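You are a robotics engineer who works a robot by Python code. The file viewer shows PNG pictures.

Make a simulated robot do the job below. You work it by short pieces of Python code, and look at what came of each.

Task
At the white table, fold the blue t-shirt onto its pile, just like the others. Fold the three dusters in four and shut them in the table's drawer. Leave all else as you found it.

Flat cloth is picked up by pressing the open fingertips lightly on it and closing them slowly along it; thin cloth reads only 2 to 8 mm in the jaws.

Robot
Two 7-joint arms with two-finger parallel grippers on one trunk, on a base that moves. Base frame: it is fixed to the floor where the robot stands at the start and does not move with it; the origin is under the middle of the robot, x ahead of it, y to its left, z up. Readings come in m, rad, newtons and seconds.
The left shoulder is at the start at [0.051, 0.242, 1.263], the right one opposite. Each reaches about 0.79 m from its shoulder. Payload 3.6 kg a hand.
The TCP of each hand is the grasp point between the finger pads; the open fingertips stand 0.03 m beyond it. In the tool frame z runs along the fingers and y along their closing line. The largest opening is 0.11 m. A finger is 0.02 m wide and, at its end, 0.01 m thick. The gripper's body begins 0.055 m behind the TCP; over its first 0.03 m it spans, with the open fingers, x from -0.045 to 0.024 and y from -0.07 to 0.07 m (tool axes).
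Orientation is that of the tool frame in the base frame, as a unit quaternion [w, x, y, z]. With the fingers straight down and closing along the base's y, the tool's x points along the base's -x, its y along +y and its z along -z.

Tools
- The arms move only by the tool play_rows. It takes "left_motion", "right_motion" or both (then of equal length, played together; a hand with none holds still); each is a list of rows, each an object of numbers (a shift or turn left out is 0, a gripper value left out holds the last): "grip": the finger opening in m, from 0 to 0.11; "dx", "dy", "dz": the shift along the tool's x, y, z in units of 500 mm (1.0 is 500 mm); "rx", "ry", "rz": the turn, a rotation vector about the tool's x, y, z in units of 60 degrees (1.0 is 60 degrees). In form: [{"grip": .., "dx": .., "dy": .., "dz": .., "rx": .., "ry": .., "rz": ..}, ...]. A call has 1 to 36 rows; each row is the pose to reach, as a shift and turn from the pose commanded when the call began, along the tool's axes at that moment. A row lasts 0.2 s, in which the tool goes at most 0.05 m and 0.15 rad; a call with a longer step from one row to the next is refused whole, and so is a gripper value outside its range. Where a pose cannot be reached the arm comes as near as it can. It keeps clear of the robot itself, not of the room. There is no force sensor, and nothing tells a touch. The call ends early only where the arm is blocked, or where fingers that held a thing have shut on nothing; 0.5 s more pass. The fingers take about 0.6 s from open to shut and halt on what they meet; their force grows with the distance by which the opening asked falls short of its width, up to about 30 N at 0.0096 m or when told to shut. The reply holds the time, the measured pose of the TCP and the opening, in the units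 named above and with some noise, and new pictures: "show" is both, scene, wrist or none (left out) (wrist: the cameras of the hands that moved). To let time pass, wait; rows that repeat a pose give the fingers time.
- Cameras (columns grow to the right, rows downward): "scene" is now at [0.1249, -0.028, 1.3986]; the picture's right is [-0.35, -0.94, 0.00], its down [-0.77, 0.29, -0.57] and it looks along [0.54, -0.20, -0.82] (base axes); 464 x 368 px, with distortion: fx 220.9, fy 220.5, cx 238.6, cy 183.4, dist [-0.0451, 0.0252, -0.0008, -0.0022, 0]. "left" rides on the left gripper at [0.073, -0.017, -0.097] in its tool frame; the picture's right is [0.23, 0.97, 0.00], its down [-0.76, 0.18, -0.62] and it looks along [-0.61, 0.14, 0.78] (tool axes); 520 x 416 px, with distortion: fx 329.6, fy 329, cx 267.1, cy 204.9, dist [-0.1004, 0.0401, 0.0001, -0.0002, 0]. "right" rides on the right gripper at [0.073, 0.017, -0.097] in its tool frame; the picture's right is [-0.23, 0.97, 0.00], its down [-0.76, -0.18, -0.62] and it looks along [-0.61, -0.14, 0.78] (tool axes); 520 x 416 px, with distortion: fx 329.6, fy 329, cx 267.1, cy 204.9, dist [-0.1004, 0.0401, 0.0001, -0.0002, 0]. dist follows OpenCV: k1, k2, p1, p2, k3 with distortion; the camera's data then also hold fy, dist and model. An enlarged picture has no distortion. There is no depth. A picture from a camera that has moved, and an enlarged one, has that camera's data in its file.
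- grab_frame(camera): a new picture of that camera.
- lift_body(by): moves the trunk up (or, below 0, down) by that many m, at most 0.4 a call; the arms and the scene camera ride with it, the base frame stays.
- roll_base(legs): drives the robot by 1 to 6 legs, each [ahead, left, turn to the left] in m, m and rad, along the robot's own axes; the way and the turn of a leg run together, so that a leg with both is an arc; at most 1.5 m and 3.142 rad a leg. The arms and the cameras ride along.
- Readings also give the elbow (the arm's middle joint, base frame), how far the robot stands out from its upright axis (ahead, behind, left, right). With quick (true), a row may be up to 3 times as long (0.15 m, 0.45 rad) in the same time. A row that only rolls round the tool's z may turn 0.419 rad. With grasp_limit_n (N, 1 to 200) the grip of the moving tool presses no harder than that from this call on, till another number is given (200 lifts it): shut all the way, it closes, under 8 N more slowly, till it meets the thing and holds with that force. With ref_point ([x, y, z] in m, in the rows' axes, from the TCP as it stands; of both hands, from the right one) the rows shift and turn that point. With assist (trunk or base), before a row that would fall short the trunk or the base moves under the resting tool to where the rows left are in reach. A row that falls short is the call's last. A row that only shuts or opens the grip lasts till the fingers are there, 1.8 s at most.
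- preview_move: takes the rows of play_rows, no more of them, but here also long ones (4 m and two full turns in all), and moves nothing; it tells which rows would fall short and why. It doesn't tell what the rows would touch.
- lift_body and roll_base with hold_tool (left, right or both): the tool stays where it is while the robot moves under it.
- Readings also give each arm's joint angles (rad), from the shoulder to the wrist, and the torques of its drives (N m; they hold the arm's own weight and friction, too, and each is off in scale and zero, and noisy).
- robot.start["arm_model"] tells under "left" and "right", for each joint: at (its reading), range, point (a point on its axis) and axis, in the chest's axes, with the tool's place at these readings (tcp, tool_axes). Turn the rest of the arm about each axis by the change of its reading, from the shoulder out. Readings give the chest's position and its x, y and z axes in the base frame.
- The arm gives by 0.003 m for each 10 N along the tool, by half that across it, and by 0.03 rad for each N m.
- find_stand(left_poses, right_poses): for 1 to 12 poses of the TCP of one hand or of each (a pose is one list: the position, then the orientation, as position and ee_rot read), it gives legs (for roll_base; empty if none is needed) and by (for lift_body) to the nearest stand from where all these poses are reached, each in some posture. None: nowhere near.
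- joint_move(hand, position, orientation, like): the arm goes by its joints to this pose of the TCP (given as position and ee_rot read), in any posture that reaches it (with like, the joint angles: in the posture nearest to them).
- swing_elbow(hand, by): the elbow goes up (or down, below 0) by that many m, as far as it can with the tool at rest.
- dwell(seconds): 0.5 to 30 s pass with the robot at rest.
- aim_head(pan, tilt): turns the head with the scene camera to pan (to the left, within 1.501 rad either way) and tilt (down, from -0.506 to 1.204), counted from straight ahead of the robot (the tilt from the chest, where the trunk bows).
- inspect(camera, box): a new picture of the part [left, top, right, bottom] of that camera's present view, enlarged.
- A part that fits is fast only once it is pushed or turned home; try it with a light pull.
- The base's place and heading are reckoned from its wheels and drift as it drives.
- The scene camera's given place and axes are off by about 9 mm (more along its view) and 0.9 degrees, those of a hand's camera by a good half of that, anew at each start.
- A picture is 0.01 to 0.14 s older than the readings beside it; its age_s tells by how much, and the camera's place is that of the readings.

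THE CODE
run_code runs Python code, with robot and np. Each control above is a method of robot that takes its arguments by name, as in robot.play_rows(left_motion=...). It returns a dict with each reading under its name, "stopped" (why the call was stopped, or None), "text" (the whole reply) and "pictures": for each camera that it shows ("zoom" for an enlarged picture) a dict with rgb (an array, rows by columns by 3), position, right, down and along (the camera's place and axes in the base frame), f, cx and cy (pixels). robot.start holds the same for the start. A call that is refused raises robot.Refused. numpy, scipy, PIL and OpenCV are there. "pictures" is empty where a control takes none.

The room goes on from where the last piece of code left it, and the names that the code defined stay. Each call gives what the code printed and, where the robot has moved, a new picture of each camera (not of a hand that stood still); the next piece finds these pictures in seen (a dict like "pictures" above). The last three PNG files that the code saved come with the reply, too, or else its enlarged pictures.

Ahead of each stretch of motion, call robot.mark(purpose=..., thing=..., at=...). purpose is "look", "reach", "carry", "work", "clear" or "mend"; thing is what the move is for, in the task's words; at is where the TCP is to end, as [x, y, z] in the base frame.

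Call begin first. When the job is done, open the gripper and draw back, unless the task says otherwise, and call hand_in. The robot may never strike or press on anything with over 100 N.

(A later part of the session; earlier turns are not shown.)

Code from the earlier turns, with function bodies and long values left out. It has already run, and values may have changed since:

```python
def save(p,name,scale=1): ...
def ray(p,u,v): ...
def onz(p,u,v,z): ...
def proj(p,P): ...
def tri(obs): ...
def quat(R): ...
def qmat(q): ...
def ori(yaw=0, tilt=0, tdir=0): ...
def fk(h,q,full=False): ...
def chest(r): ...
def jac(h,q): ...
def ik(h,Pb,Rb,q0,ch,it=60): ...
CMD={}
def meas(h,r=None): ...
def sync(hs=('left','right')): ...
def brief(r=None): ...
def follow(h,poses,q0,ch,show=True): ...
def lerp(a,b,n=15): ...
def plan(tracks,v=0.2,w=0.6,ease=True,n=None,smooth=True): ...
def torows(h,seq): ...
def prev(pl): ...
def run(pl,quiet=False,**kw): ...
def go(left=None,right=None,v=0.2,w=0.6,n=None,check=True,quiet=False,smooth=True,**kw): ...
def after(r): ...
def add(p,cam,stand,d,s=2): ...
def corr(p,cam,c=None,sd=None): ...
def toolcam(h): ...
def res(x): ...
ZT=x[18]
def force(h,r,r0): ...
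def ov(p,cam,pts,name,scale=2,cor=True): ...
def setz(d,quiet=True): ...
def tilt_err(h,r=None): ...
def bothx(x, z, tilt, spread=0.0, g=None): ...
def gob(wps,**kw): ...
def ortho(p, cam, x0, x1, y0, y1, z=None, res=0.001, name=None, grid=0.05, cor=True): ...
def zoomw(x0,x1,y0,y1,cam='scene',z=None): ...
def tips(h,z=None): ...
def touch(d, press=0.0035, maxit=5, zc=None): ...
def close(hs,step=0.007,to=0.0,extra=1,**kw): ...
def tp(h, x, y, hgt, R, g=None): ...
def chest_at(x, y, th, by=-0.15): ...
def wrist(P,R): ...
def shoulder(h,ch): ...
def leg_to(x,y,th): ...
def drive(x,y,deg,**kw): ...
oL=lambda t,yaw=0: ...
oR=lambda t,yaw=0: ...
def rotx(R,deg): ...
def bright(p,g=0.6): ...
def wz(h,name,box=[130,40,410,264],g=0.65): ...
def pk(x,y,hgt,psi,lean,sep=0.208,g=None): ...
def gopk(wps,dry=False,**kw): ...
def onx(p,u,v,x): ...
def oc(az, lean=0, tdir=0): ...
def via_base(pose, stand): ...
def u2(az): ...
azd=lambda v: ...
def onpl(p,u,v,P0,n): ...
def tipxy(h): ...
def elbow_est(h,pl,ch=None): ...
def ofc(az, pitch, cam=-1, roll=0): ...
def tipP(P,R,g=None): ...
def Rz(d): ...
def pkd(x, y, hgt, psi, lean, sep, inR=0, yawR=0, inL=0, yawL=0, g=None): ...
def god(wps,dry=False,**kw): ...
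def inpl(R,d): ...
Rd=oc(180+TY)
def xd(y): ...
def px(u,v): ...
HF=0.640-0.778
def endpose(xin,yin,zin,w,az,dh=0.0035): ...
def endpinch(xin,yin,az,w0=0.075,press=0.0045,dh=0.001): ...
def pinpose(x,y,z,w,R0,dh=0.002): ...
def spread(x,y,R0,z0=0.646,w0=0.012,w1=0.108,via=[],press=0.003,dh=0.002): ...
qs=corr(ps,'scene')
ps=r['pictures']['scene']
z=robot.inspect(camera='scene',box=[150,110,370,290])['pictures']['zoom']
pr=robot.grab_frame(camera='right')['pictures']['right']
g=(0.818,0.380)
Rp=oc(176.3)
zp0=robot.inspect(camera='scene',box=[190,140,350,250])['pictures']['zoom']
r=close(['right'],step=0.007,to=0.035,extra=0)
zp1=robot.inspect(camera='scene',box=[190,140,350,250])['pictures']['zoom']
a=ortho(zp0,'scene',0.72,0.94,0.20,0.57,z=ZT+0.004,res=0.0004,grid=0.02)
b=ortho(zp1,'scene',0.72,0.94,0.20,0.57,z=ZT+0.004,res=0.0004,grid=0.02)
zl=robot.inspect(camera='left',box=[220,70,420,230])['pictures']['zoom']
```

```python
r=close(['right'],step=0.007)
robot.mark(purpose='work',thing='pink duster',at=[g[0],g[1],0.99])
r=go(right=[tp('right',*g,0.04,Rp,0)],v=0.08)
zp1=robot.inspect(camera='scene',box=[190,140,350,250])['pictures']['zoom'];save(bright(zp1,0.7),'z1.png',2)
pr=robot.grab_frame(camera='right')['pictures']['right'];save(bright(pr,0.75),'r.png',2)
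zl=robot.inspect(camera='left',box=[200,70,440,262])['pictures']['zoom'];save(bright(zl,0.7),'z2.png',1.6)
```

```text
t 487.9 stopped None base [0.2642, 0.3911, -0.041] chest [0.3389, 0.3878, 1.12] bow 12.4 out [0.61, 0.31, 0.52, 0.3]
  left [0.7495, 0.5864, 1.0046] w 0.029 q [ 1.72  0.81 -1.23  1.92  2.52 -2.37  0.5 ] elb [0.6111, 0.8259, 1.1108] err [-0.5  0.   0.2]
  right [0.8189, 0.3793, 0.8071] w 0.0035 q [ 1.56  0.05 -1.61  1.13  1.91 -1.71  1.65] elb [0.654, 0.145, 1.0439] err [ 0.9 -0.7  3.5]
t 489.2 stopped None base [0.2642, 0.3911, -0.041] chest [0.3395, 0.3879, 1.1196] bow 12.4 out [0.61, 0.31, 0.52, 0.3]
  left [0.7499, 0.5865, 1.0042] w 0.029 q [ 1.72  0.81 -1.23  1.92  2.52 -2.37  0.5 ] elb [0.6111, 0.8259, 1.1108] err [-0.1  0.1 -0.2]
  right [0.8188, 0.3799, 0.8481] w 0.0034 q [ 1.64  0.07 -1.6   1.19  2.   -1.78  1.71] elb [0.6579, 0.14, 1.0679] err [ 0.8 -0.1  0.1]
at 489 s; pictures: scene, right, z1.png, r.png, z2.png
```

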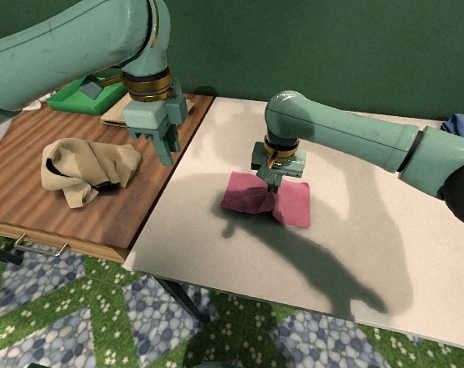

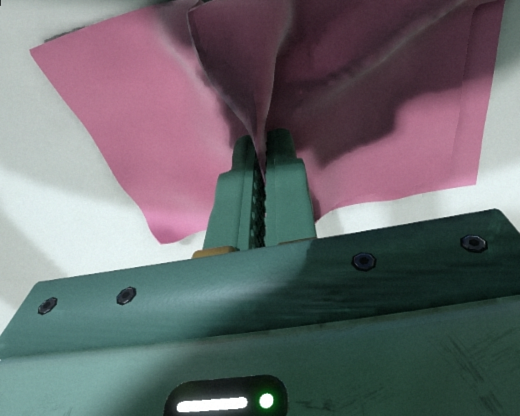

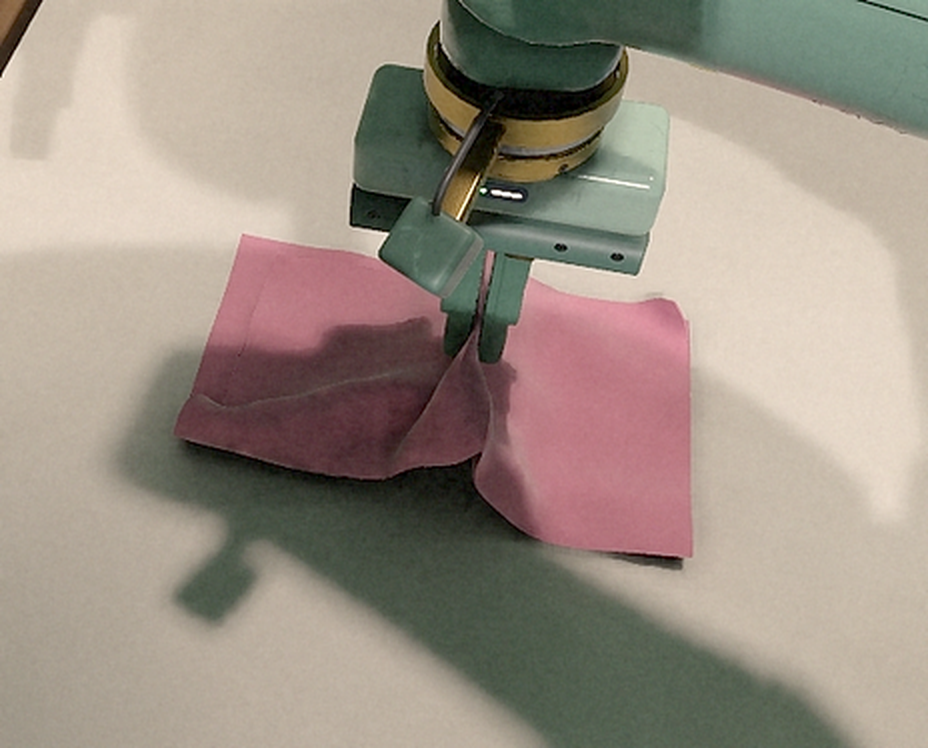

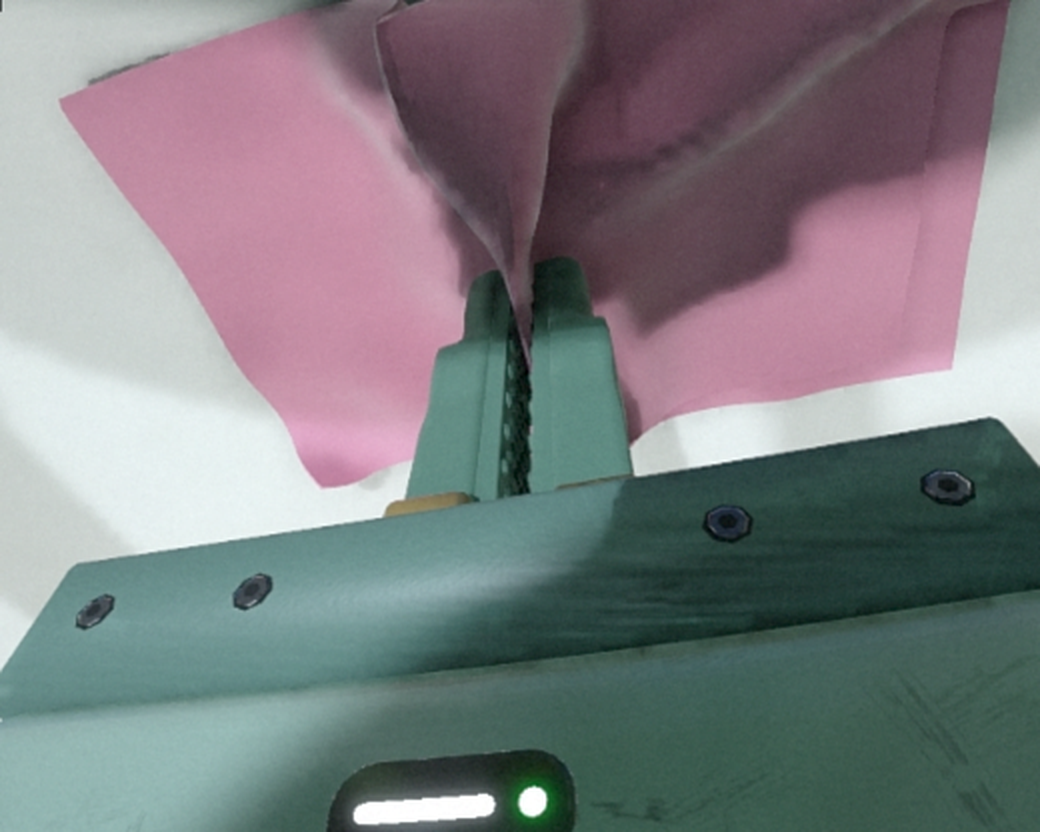

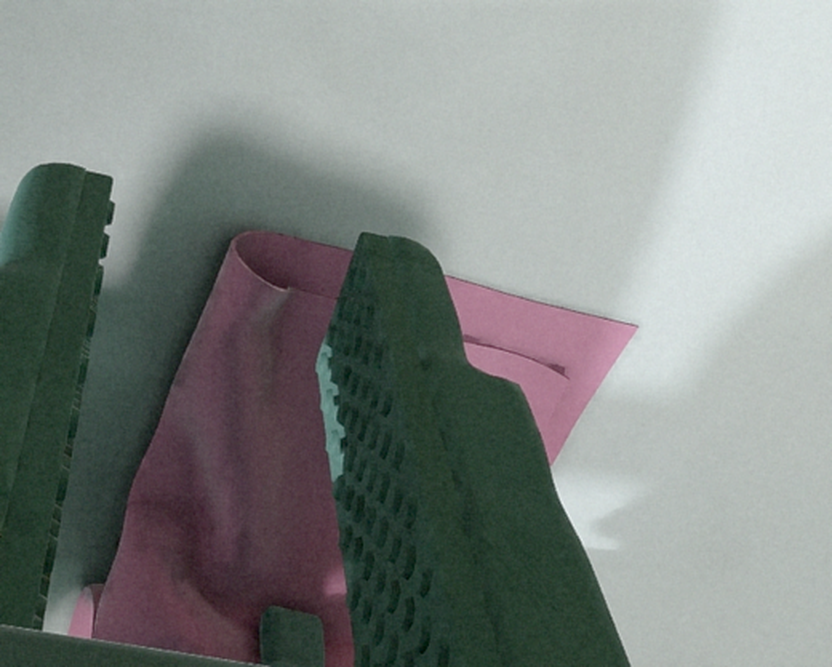

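```python
r=go(right=[tp('right',*g,0.068,Rp,0)],v=0.06)
zp1=robot.inspect(camera='scene',box=[190,140,350,250])['pictures']['zoom'];save(bright(zp1,0.7),'z1.png',2)
pr=robot.grab_frame(camera='right')['pictures']['right'];save(bright(pr,0.75),'r.png',2)
zl=robot.inspect(camera='left',box=[200,70,440,262])['pictures']['zoom'];save(bright(zl,0.7),'z2.png',1.6)
```

```text
t 490.5 stopped None base [0.2642, 0.3911, -0.041] chest [0.3395, 0.3879, 1.1196] bow 12.4 out [0.61, 0.31, 0.52, 0.3]
  left [0.7499, 0.5864, 1.0041] w 0.029 q [ 1.72  0.81 -1.23  1.92  2.52 -2.37  0.5 ] elb [0.6111, 0.8259, 1.1108] err [-0.1  0.  -0.3]
  right [0.8189, 0.3801, 0.8766] w 0.0034 q [ 1.69  0.08 -1.58  1.21  2.06 -1.83  1.74] elb [0.66, 0.1371, 1.0851] err [0.9 0.1 0.6]
at 491 s; pictures: scene, right, z1.png, r.png, z2.png
```

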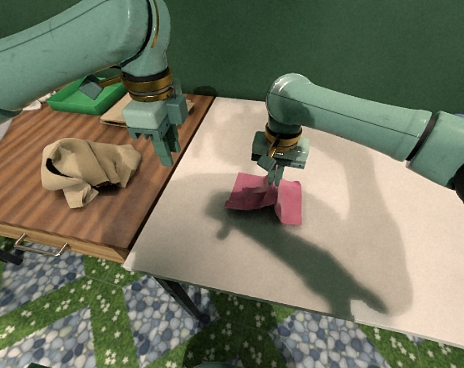

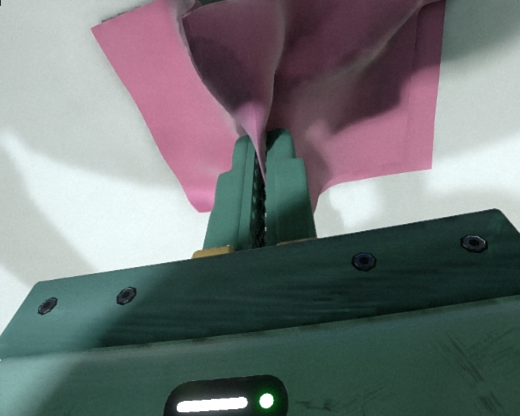

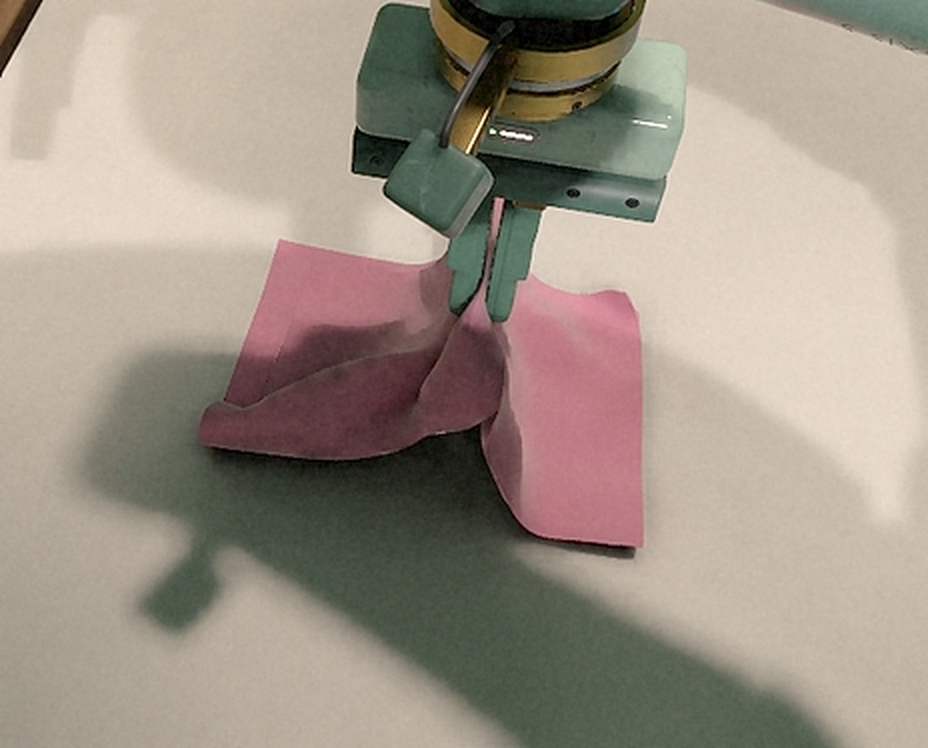

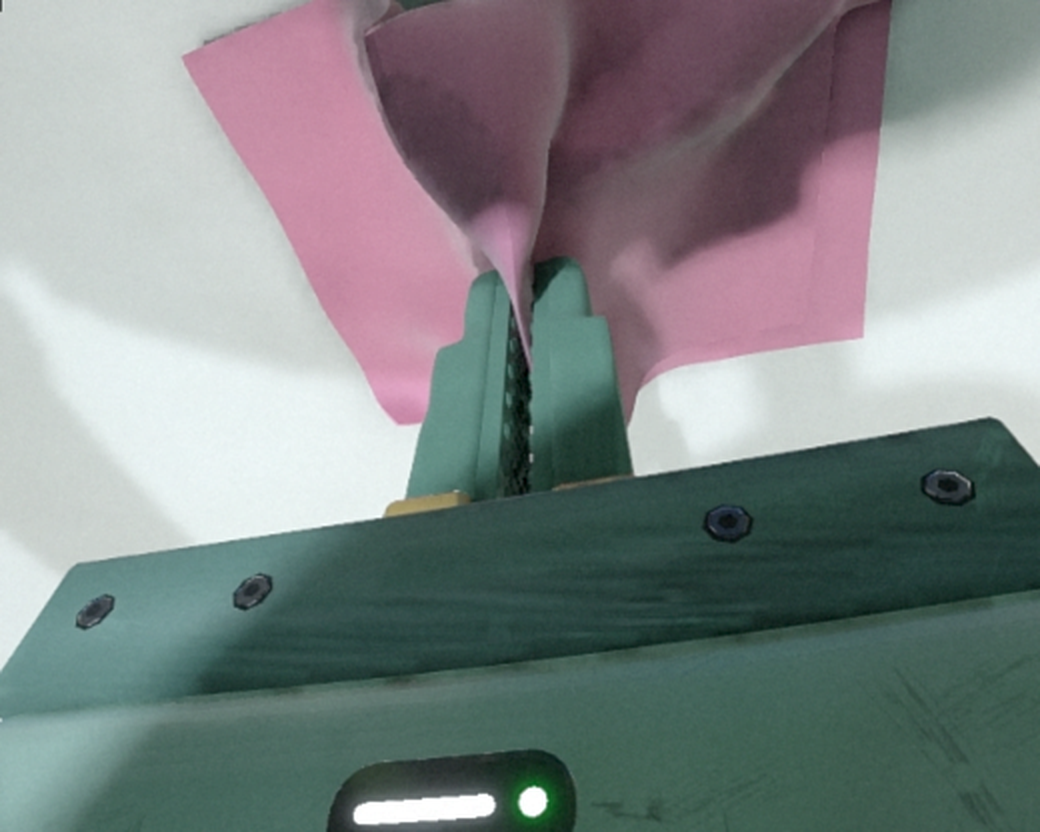

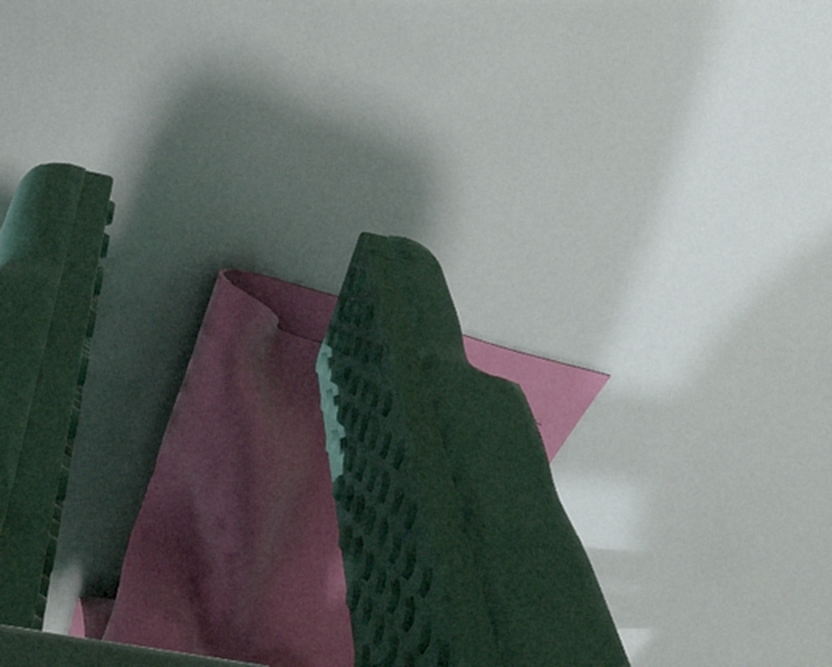

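```python
path=[tp('right',g[0],g[1]-0.005,0.13,Rp,0),tp('right',0.80,0.33,0.17,Rp,0),tp('right',0.73,0.16,0.175,oc(177),0),tp('right',0.645,-0.03,0.175,Rd,0)]
robot.mark(purpose='carry',thing='pink duster',at=[0.445,-0.29,0.83])
r=go(right=path,v=0.16)
r=after(robot.aim_head(pan=-0.75,tilt=1.0));ps=r['pictures']['scene']
z=robot.inspect(camera='scene',box=[210,50,360,190])['pictures']['zoom'];save(bright(z,0.7),'z1.png',2)
pr=robot.grab_frame(camera='right')['pictures']['right'];save(bright(pr,0.75),'r.png',2)
```

```text
t 495.1 stopped None base [0.2642, 0.3911, -0.041] chest [0.3399, 0.3877, 1.1187] bow 12.5 out [0.54, 0.31, 0.52, 0.62]
  left [0.7498, 0.5862, 1.0041] w 0.029 q [ 1.73  0.81 -1.23  1.92  2.52 -2.37  0.5 ] elb [0.611, 0.826, 1.1099] err [-0.2 -0.2 -0.3]
  right [0.6452, -0.0301, 0.9828] w 0.0034 q [ 1.91  1.48 -1.5   2.11  2.42 -2.15  1.38] elb [0.3931, -0.1648, 1.1241] err [ 0.2 -0.1 -0.2]
t 496.7 stopped None base [0.2642, 0.3911, -0.041] chest [0.3398, 0.3877, 1.1187] bow 12.4 out [0.54, 0.31, 0.52, 0.62]
  left [0.7498, 0.5862, 1.0042] w 0.029 q [ 1.73  0.81 -1.23  1.92  2.52 -2.37  0.5 ] elb [0.611, 0.826, 1.1099] err [0. 0. 0.]
  right [0.6445, -0.0302, 0.9832] w 0.0034 q [ 1.92  1.48 -1.5   2.11  2.43 -2.15  1.38] elb [0.3919, -0.1649, 1.1239] err [0. 0. 0.]
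at 497 s; pictures: scene, right, z1.png, r.png
```

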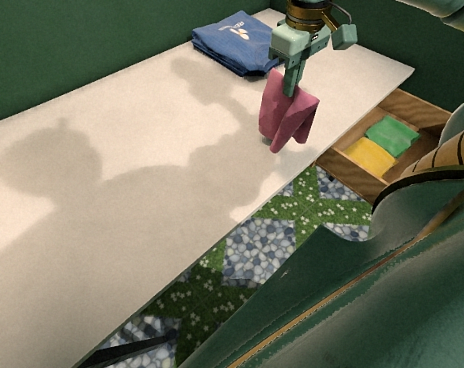

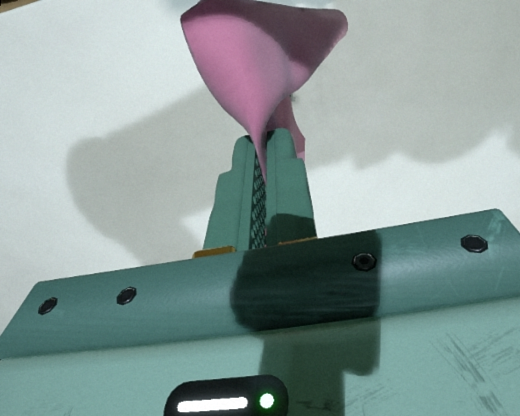

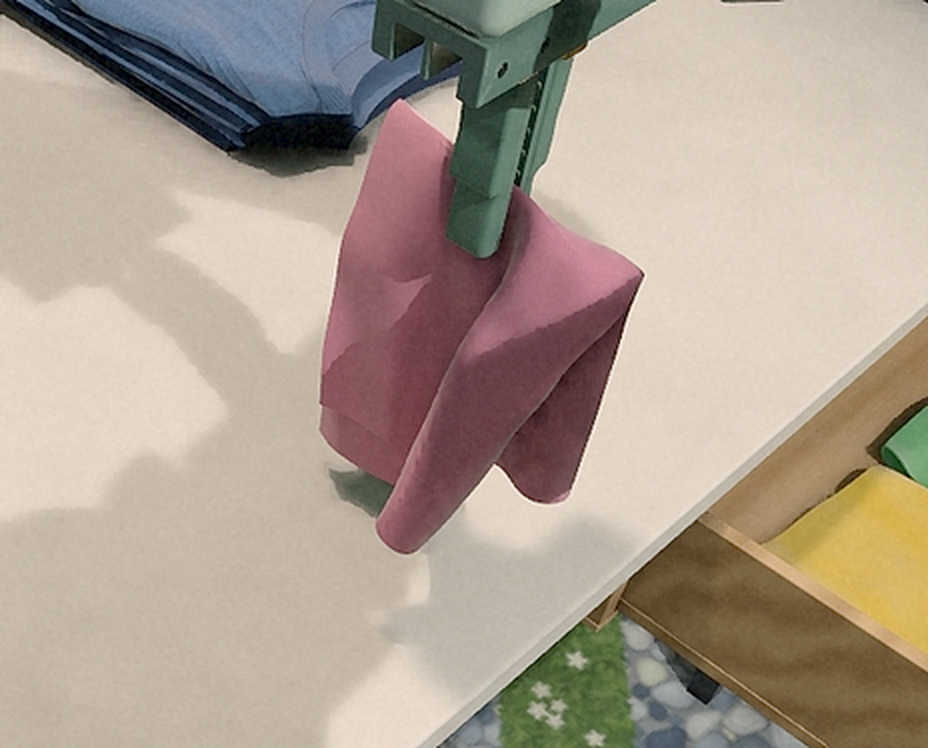

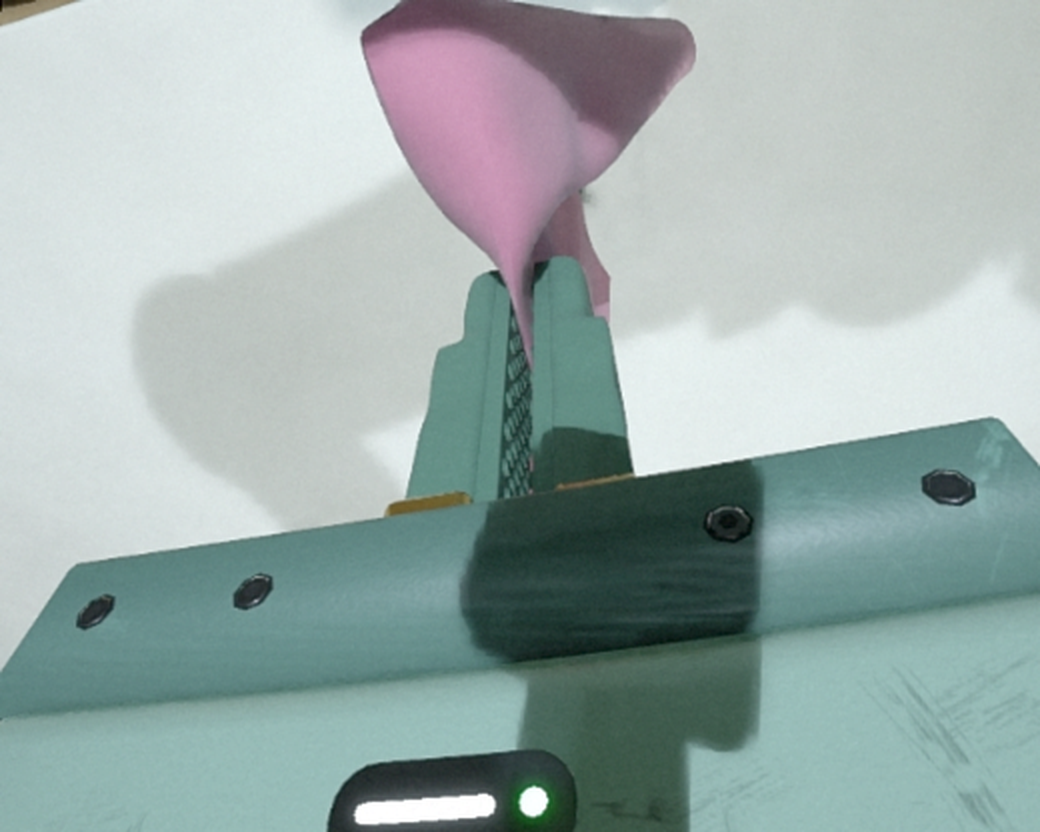

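```python
r=drive(0.11,0.08,-2.3)
ps=r['pictures']['scene'];save(bright(ps,0.8),'s.png',2)
pr=robot.grab_frame(camera='right')['pictures']['right'];save(bright(pr,0.8),'r.png',2)
ortho(pr,'right',0.29,0.60,-0.66,-0.15,z=0.647,res=0.0006,name='o.png');
```

```text
t 500.0 stopped None base [0.1058, 0.0772, -0.04] chest [0.1838, 0.0745, 1.1188] bow 12.4 out [0.54, 0.31, 0.52, 0.62]
  left [0.5935, 0.2736, 1.0046] w 0.029 q [ 1.73  0.81 -1.23  1.92  2.52 -2.37  0.5 ] elb [0.4551, 0.5139, 1.11] err [0. 0. 0.]
  right [0.4897, -0.3425, 0.9826] w 0.0034 q [ 1.91  1.48 -1.5   2.11  2.42 -2.15  1.38] elb [0.238, -0.4769, 1.1241] err [0. 0. 0.]
at 500 s; pictures: scene, right, left, s.png, r.png, o.png
```

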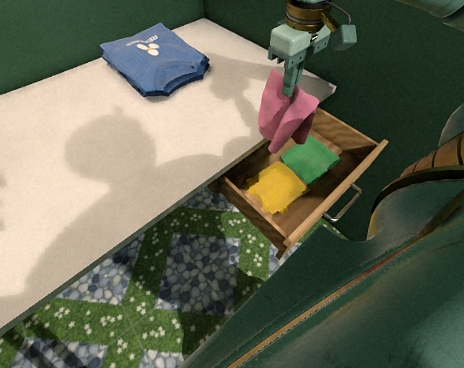

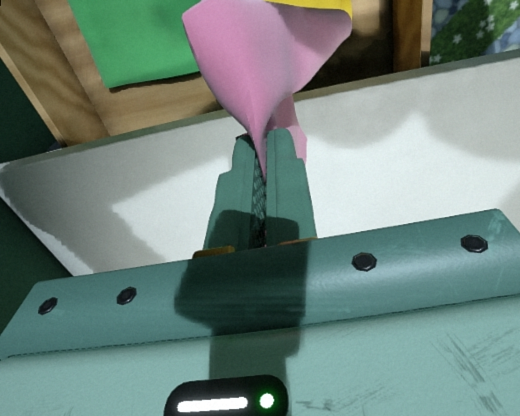

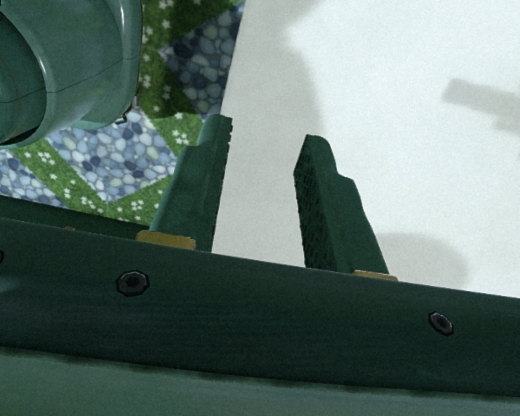

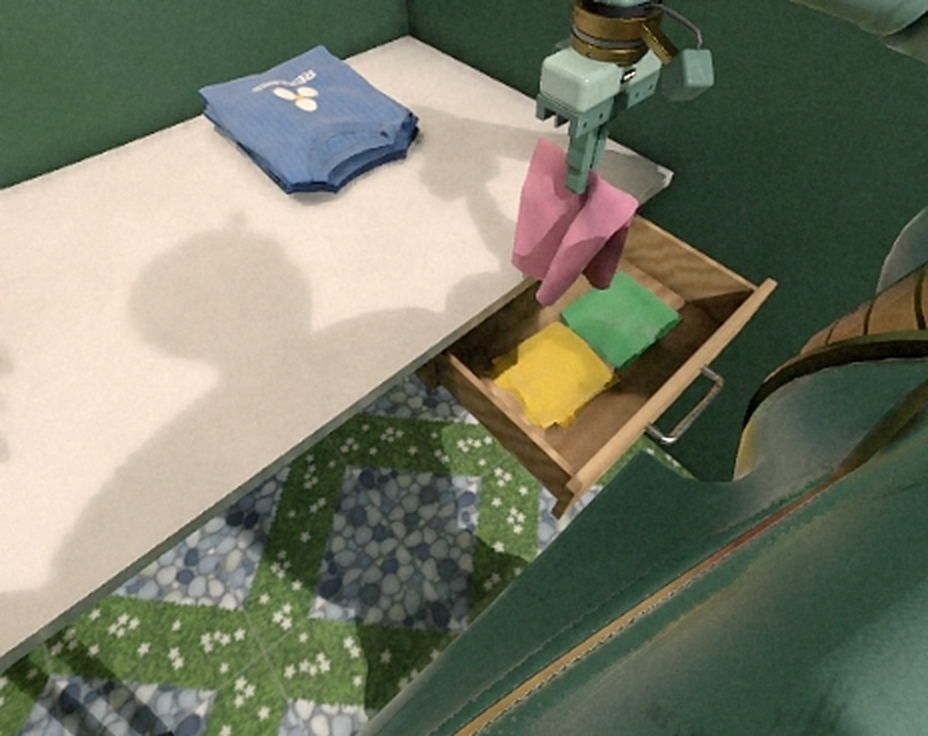

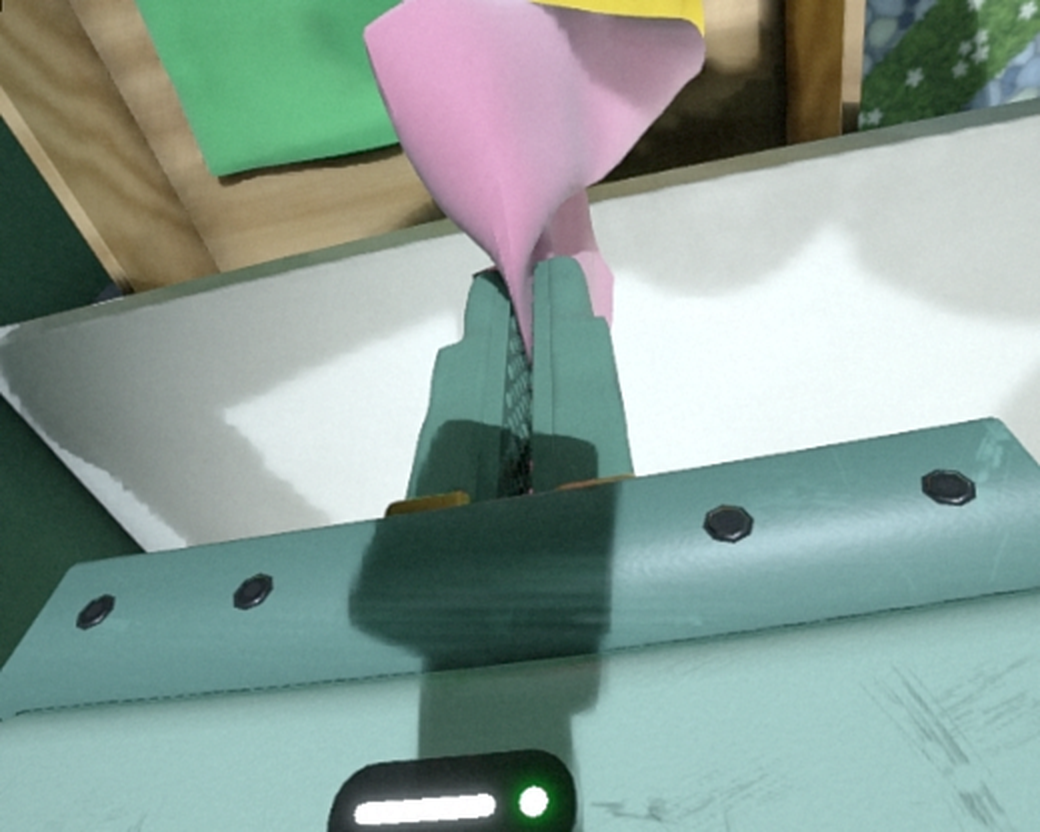

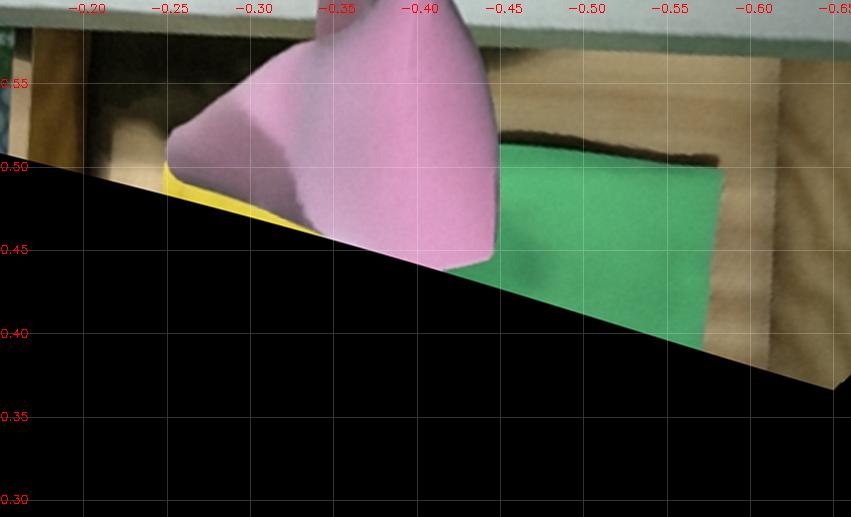

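```python
robot.mark(purpose='carry',thing='pink duster',at=[float(xd(-0.545)),-0.545,0.70])
path=[tp('right',0.452,-0.32,0.155,Rd,0),tp('right',xd(-0.3),-0.30,HF+0.20,Rd,0)]+[tp('right',xd(y),y,HF+hh,Rd,0) for y,hh in [(-0.305,0.15),(-0.335,0.11),(-0.39,0.065),(-0.45,0.037),(-0.51,0.031)]]
r=go(right=path,v=0.11)
z=robot.inspect(camera='scene',box=[230,110,370,225])['pictures']['zoom'];save(bright(z,0.7),'z1.png',2)
pr=robot.grab_frame(camera='right')['pictures']['right'];save(bright(pr,0.75),'r.png',2)
```

```text
t 505.6 stopped None base [0.1058, 0.0772, -0.04] chest [0.1838, 0.0747, 1.1188] bow 12.4 out [0.54, 0.31, 0.52, 0.63]
  left [0.5934, 0.2739, 1.0045] w 0.029 q [ 1.73  0.81 -1.23  1.92  2.52 -2.37  0.5 ] elb [0.4551, 0.5139, 1.11] err [-0.1  0.3 -0.1]
  right [0.4352, -0.5101, 0.7017] w 0.0034 q [ 1.26  1.5  -1.78  1.52  1.83 -0.98  0.28] elb [0.2209, -0.478, 1.0851] err [-0.2 -0.1  0.7]
at 506 s; pictures: scene, right, z1.png, r.png
```

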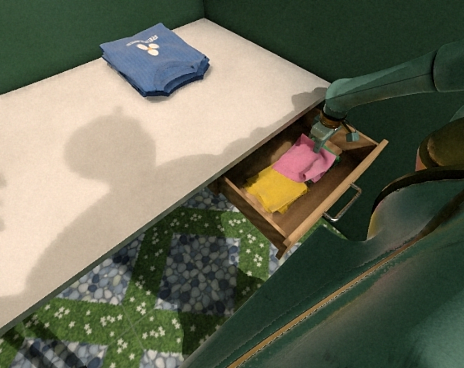

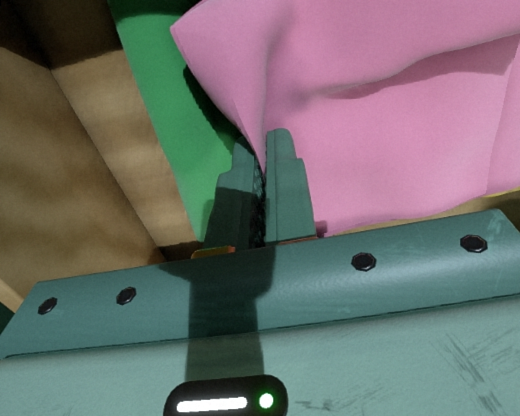

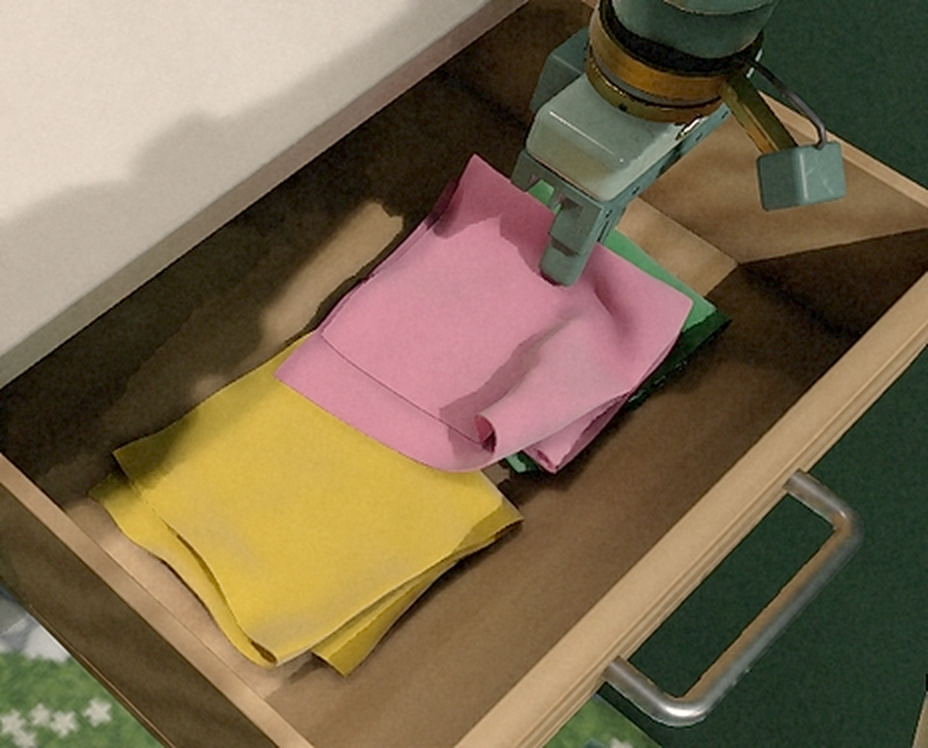

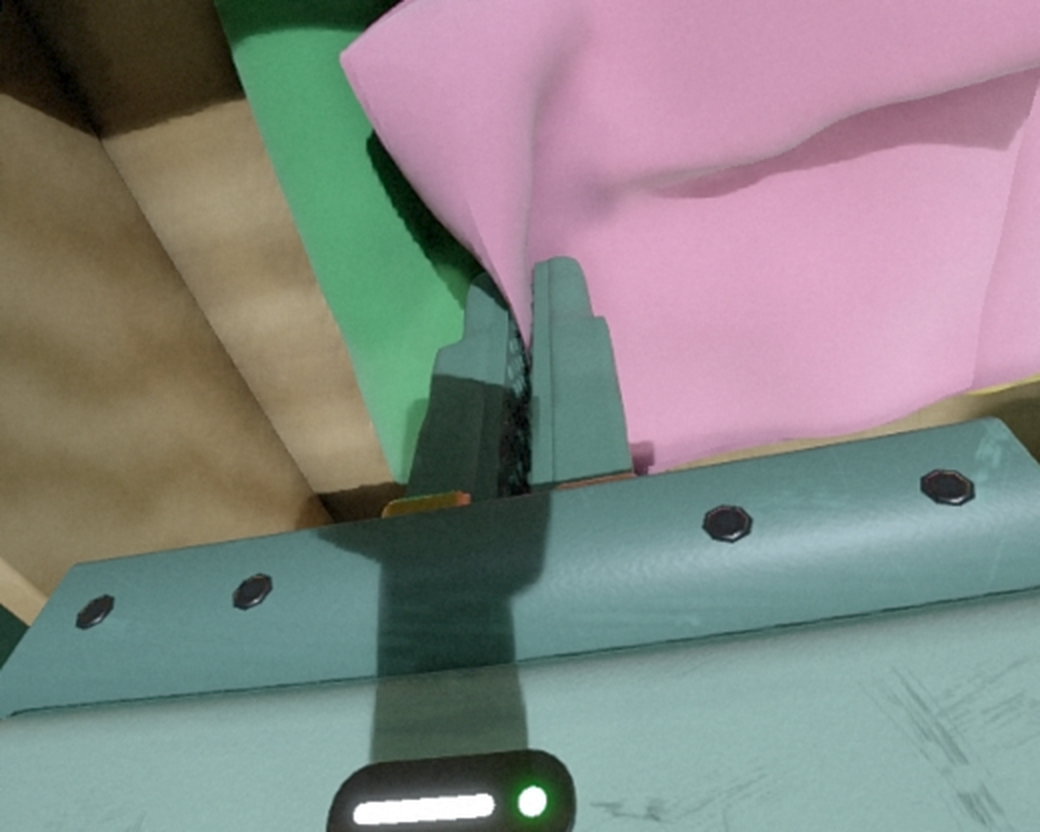

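```python
r=go(right=[tp('right',xd(-0.546),-0.546,HF+0.028,Rd,0)],v=0.08,quiet=True)
robot.mark(purpose='clear',thing='pink duster',at=[0.44,-0.48,0.85])
P0=CMD['right'][0].copy()
r=run({'right':[(P0,Rd,0.028)]},quiet=True)
path=[tp('right',xd(-0.57),-0.569,HF+0.03,Rd,0.028),tp('right',xd(-0.565),-0.567,HF+0.08,Rd,0.03),tp('right',0.43,-0.48,HF+0.17,Rd,0.02)]
r=go(right=path,v=0.13)
z=robot.inspect(camera='scene',box=[260,120,360,200])['pictures']['zoom'];save(bright(z,0.7),'z1.png',2)
pr=robot.grab_frame(camera='right')['pictures']['right'];save(bright(pr,0.75),'r.png',2)
a=ortho(z,'scene',0.33,0.55,-0.61,-0.37,z=0.652,res=0.0004,grid=0.02);b=ortho(pr,'right',0.33,0.55,-0.61,-0.37,z=0.652,res=0.0004,grid=0.02)
save(np.hstack([a,b]),'o.png')
```

```text
t 510.2 stopped None base [0.1058, 0.0772, -0.04] chest [0.1833, 0.0748, 1.1195] bow 12.4 out [0.54, 0.31, 0.52, 0.62]
  left [0.5934, 0.2739, 1.0045] w 0.029 q [ 1.72  0.81 -1.23  1.92  2.52 -2.37  0.5 ] elb [0.4551, 0.5139, 1.1111] err [-0.1  0.3 -0.1]
  right [0.4297, -0.4799, 0.8407] w 0.0194 q [ 1.44  1.75 -1.56  1.89  1.95 -1.47  0.57] elb [0.156, -0.478, 1.125] err [-0.3  0.1  0.7]
at 510 s; pictures: scene, right, z1.png, r.png, o.png
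```

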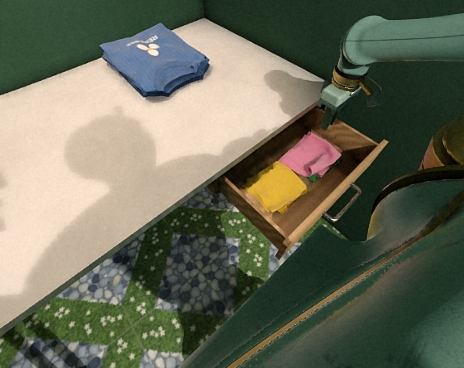

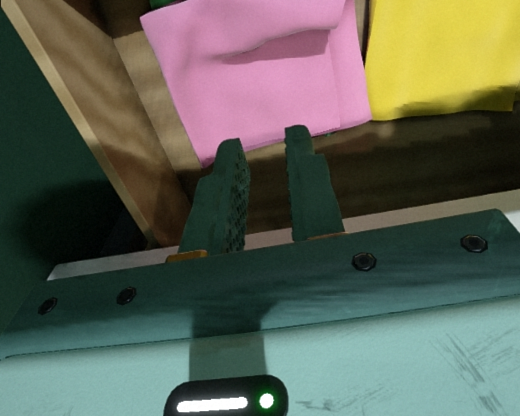

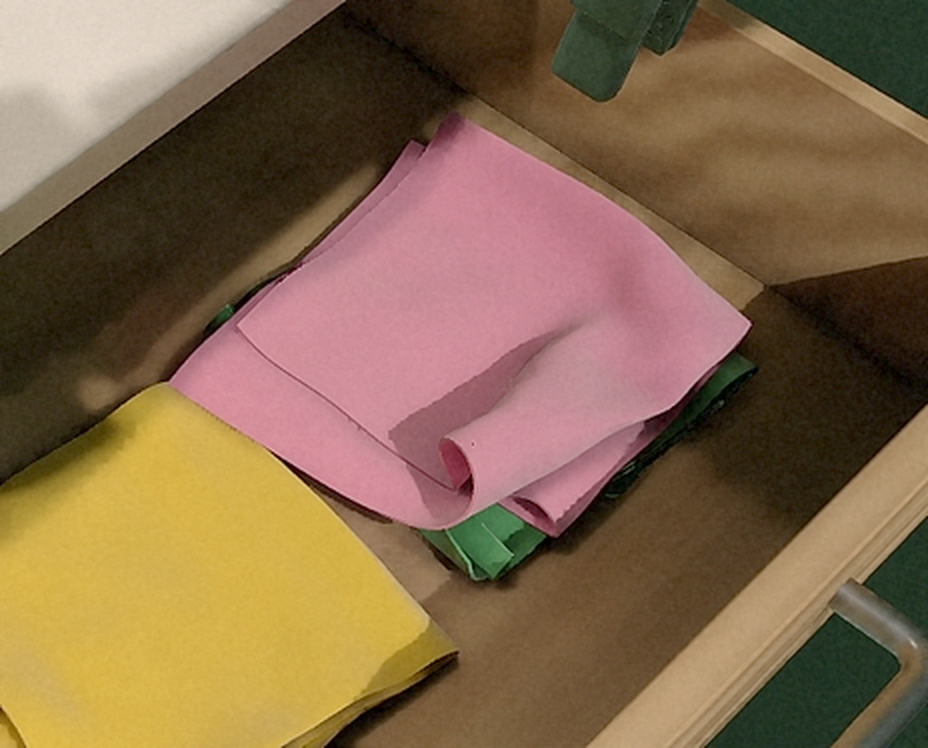

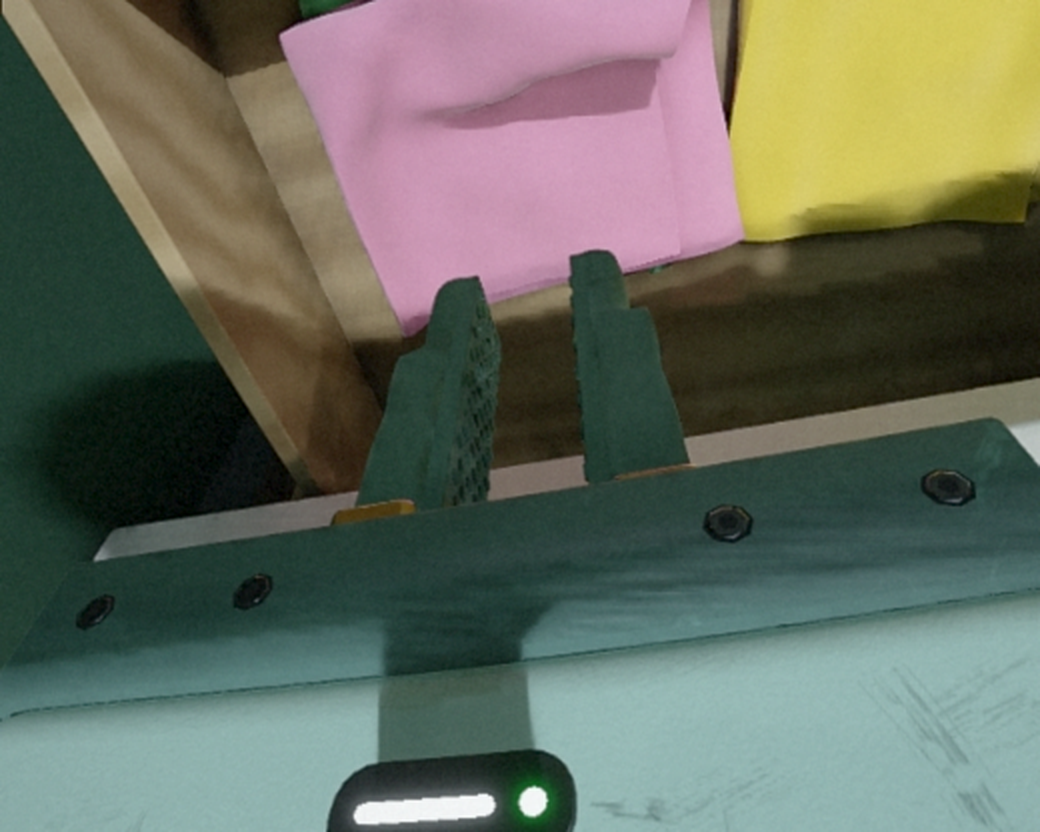

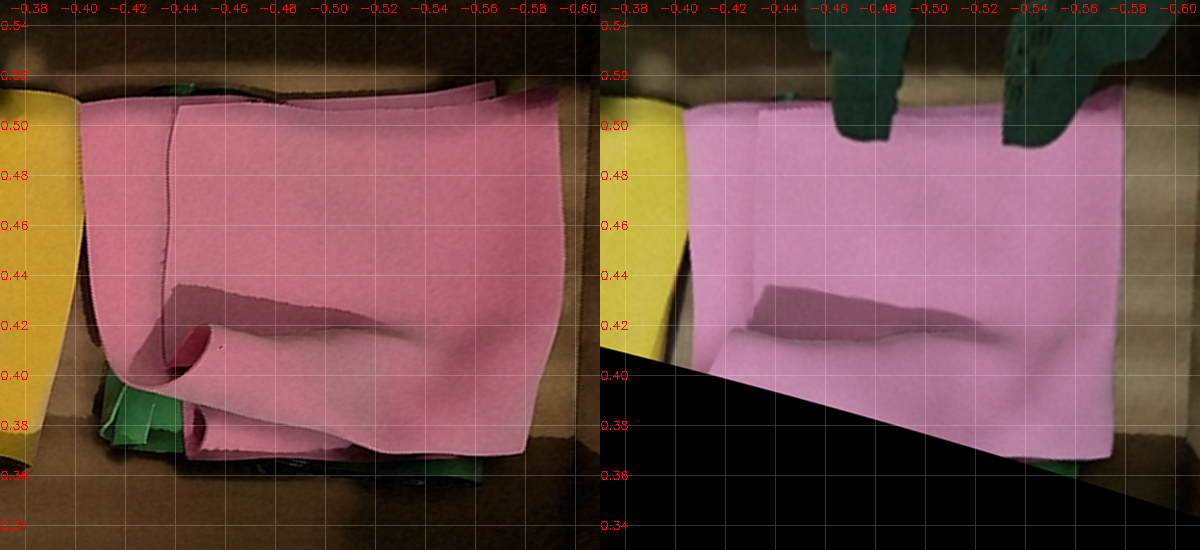

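```python
z=robot.inspect(camera='scene',box=[292,155,342,195])['pictures']['zoom'];save(bright(z,0.6),'z1.png',2)
z2=robot.inspect(camera='scene',box=[268,130,318,170])['pictures']['zoom'];save(bright(z2,0.55),'z2.png',2)
z3=robot.inspect(camera='right',box=[280,80,400,176])['pictures']['zoom'];save(bright(z3,0.55),'z3.png',1.6)
```

```text
at 510 s; pictures: z1.png, z2.png, z3.png
```

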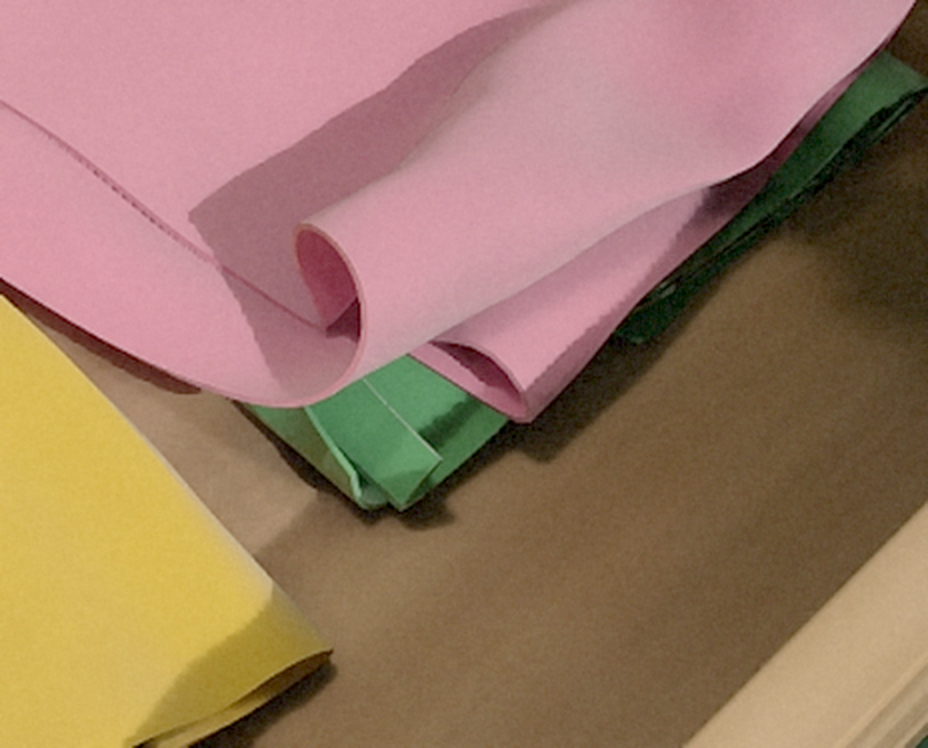

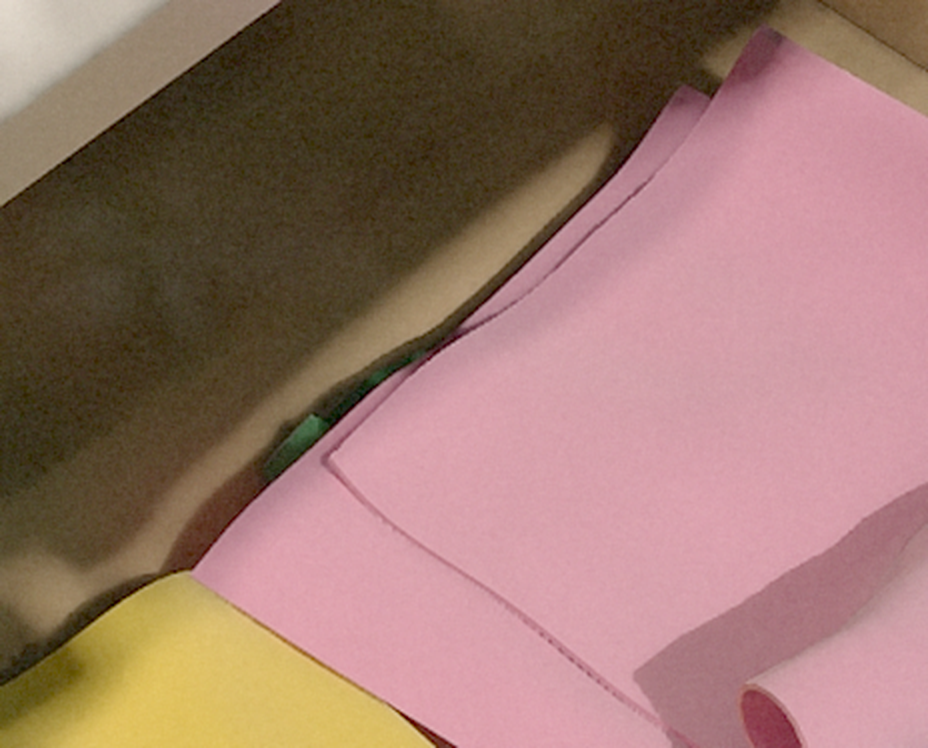

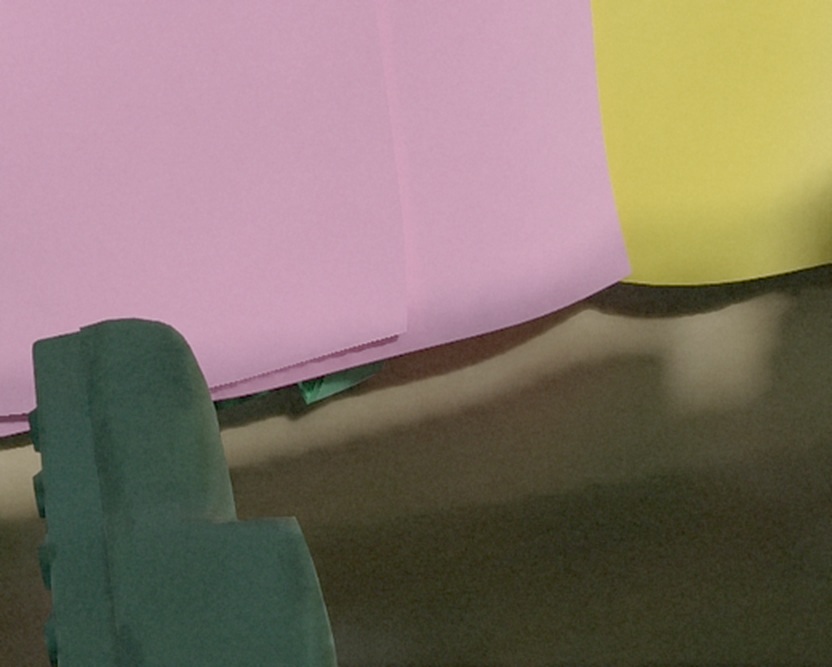

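```python
qa=corr(z,'scene');qb=corr(z2,'scene');qr=corr(pr,'right');q3=corr(z3,'right')
print('roll top',tri([(qa,*px(302,228)),(qr,*px(674,55))]))
print('roll base',tri([(qa,*px(328,330)),(qr,*px(657,85))]))
print('top corner',tri([(qb,*px(330,455)),(q3,403/1.6,335/1.6)]))
print('inner corner',tri([(qb,*px(193,574)),(q3,630/1.6,272/1.6)]))
print('green corner',tri([(qb,*px(313,415)),(q3,308/1.6,403/1.6)]))
print('fold far',tri([(qb,*px(765,28)),(qr,*px(405,336))]))
```

```text
roll top (array([ 0.4116, -0.4263,  0.6851]), [array([-0.5, -0.3]), array([-0. , -0.4])])
roll base (array([ 0.4134, -0.4319,  0.6616]), [array([-25.3, -24.2]), array([ -2.8, -16.5])])
top corner (array([ 0.5032, -0.4348,  0.661 ]), [array([1.2, 1.9]), array([0.4, 3.7])])
inner corner (array([ 0.5073, -0.4024,  0.6509]), [array([1.4, 2.2]), array([0.4, 4.3])])
green corner (array([ 0.516 , -0.4488,  0.6498]), [array([1.2, 2. ]), array([0.3, 3.8])])
fold far (array([ 0.506 , -0.5714,  0.6716]), [array([0.9, 1.8]), array([0. , 0.8])])
at 510 s; pictures: none, as the robot has not moved
```

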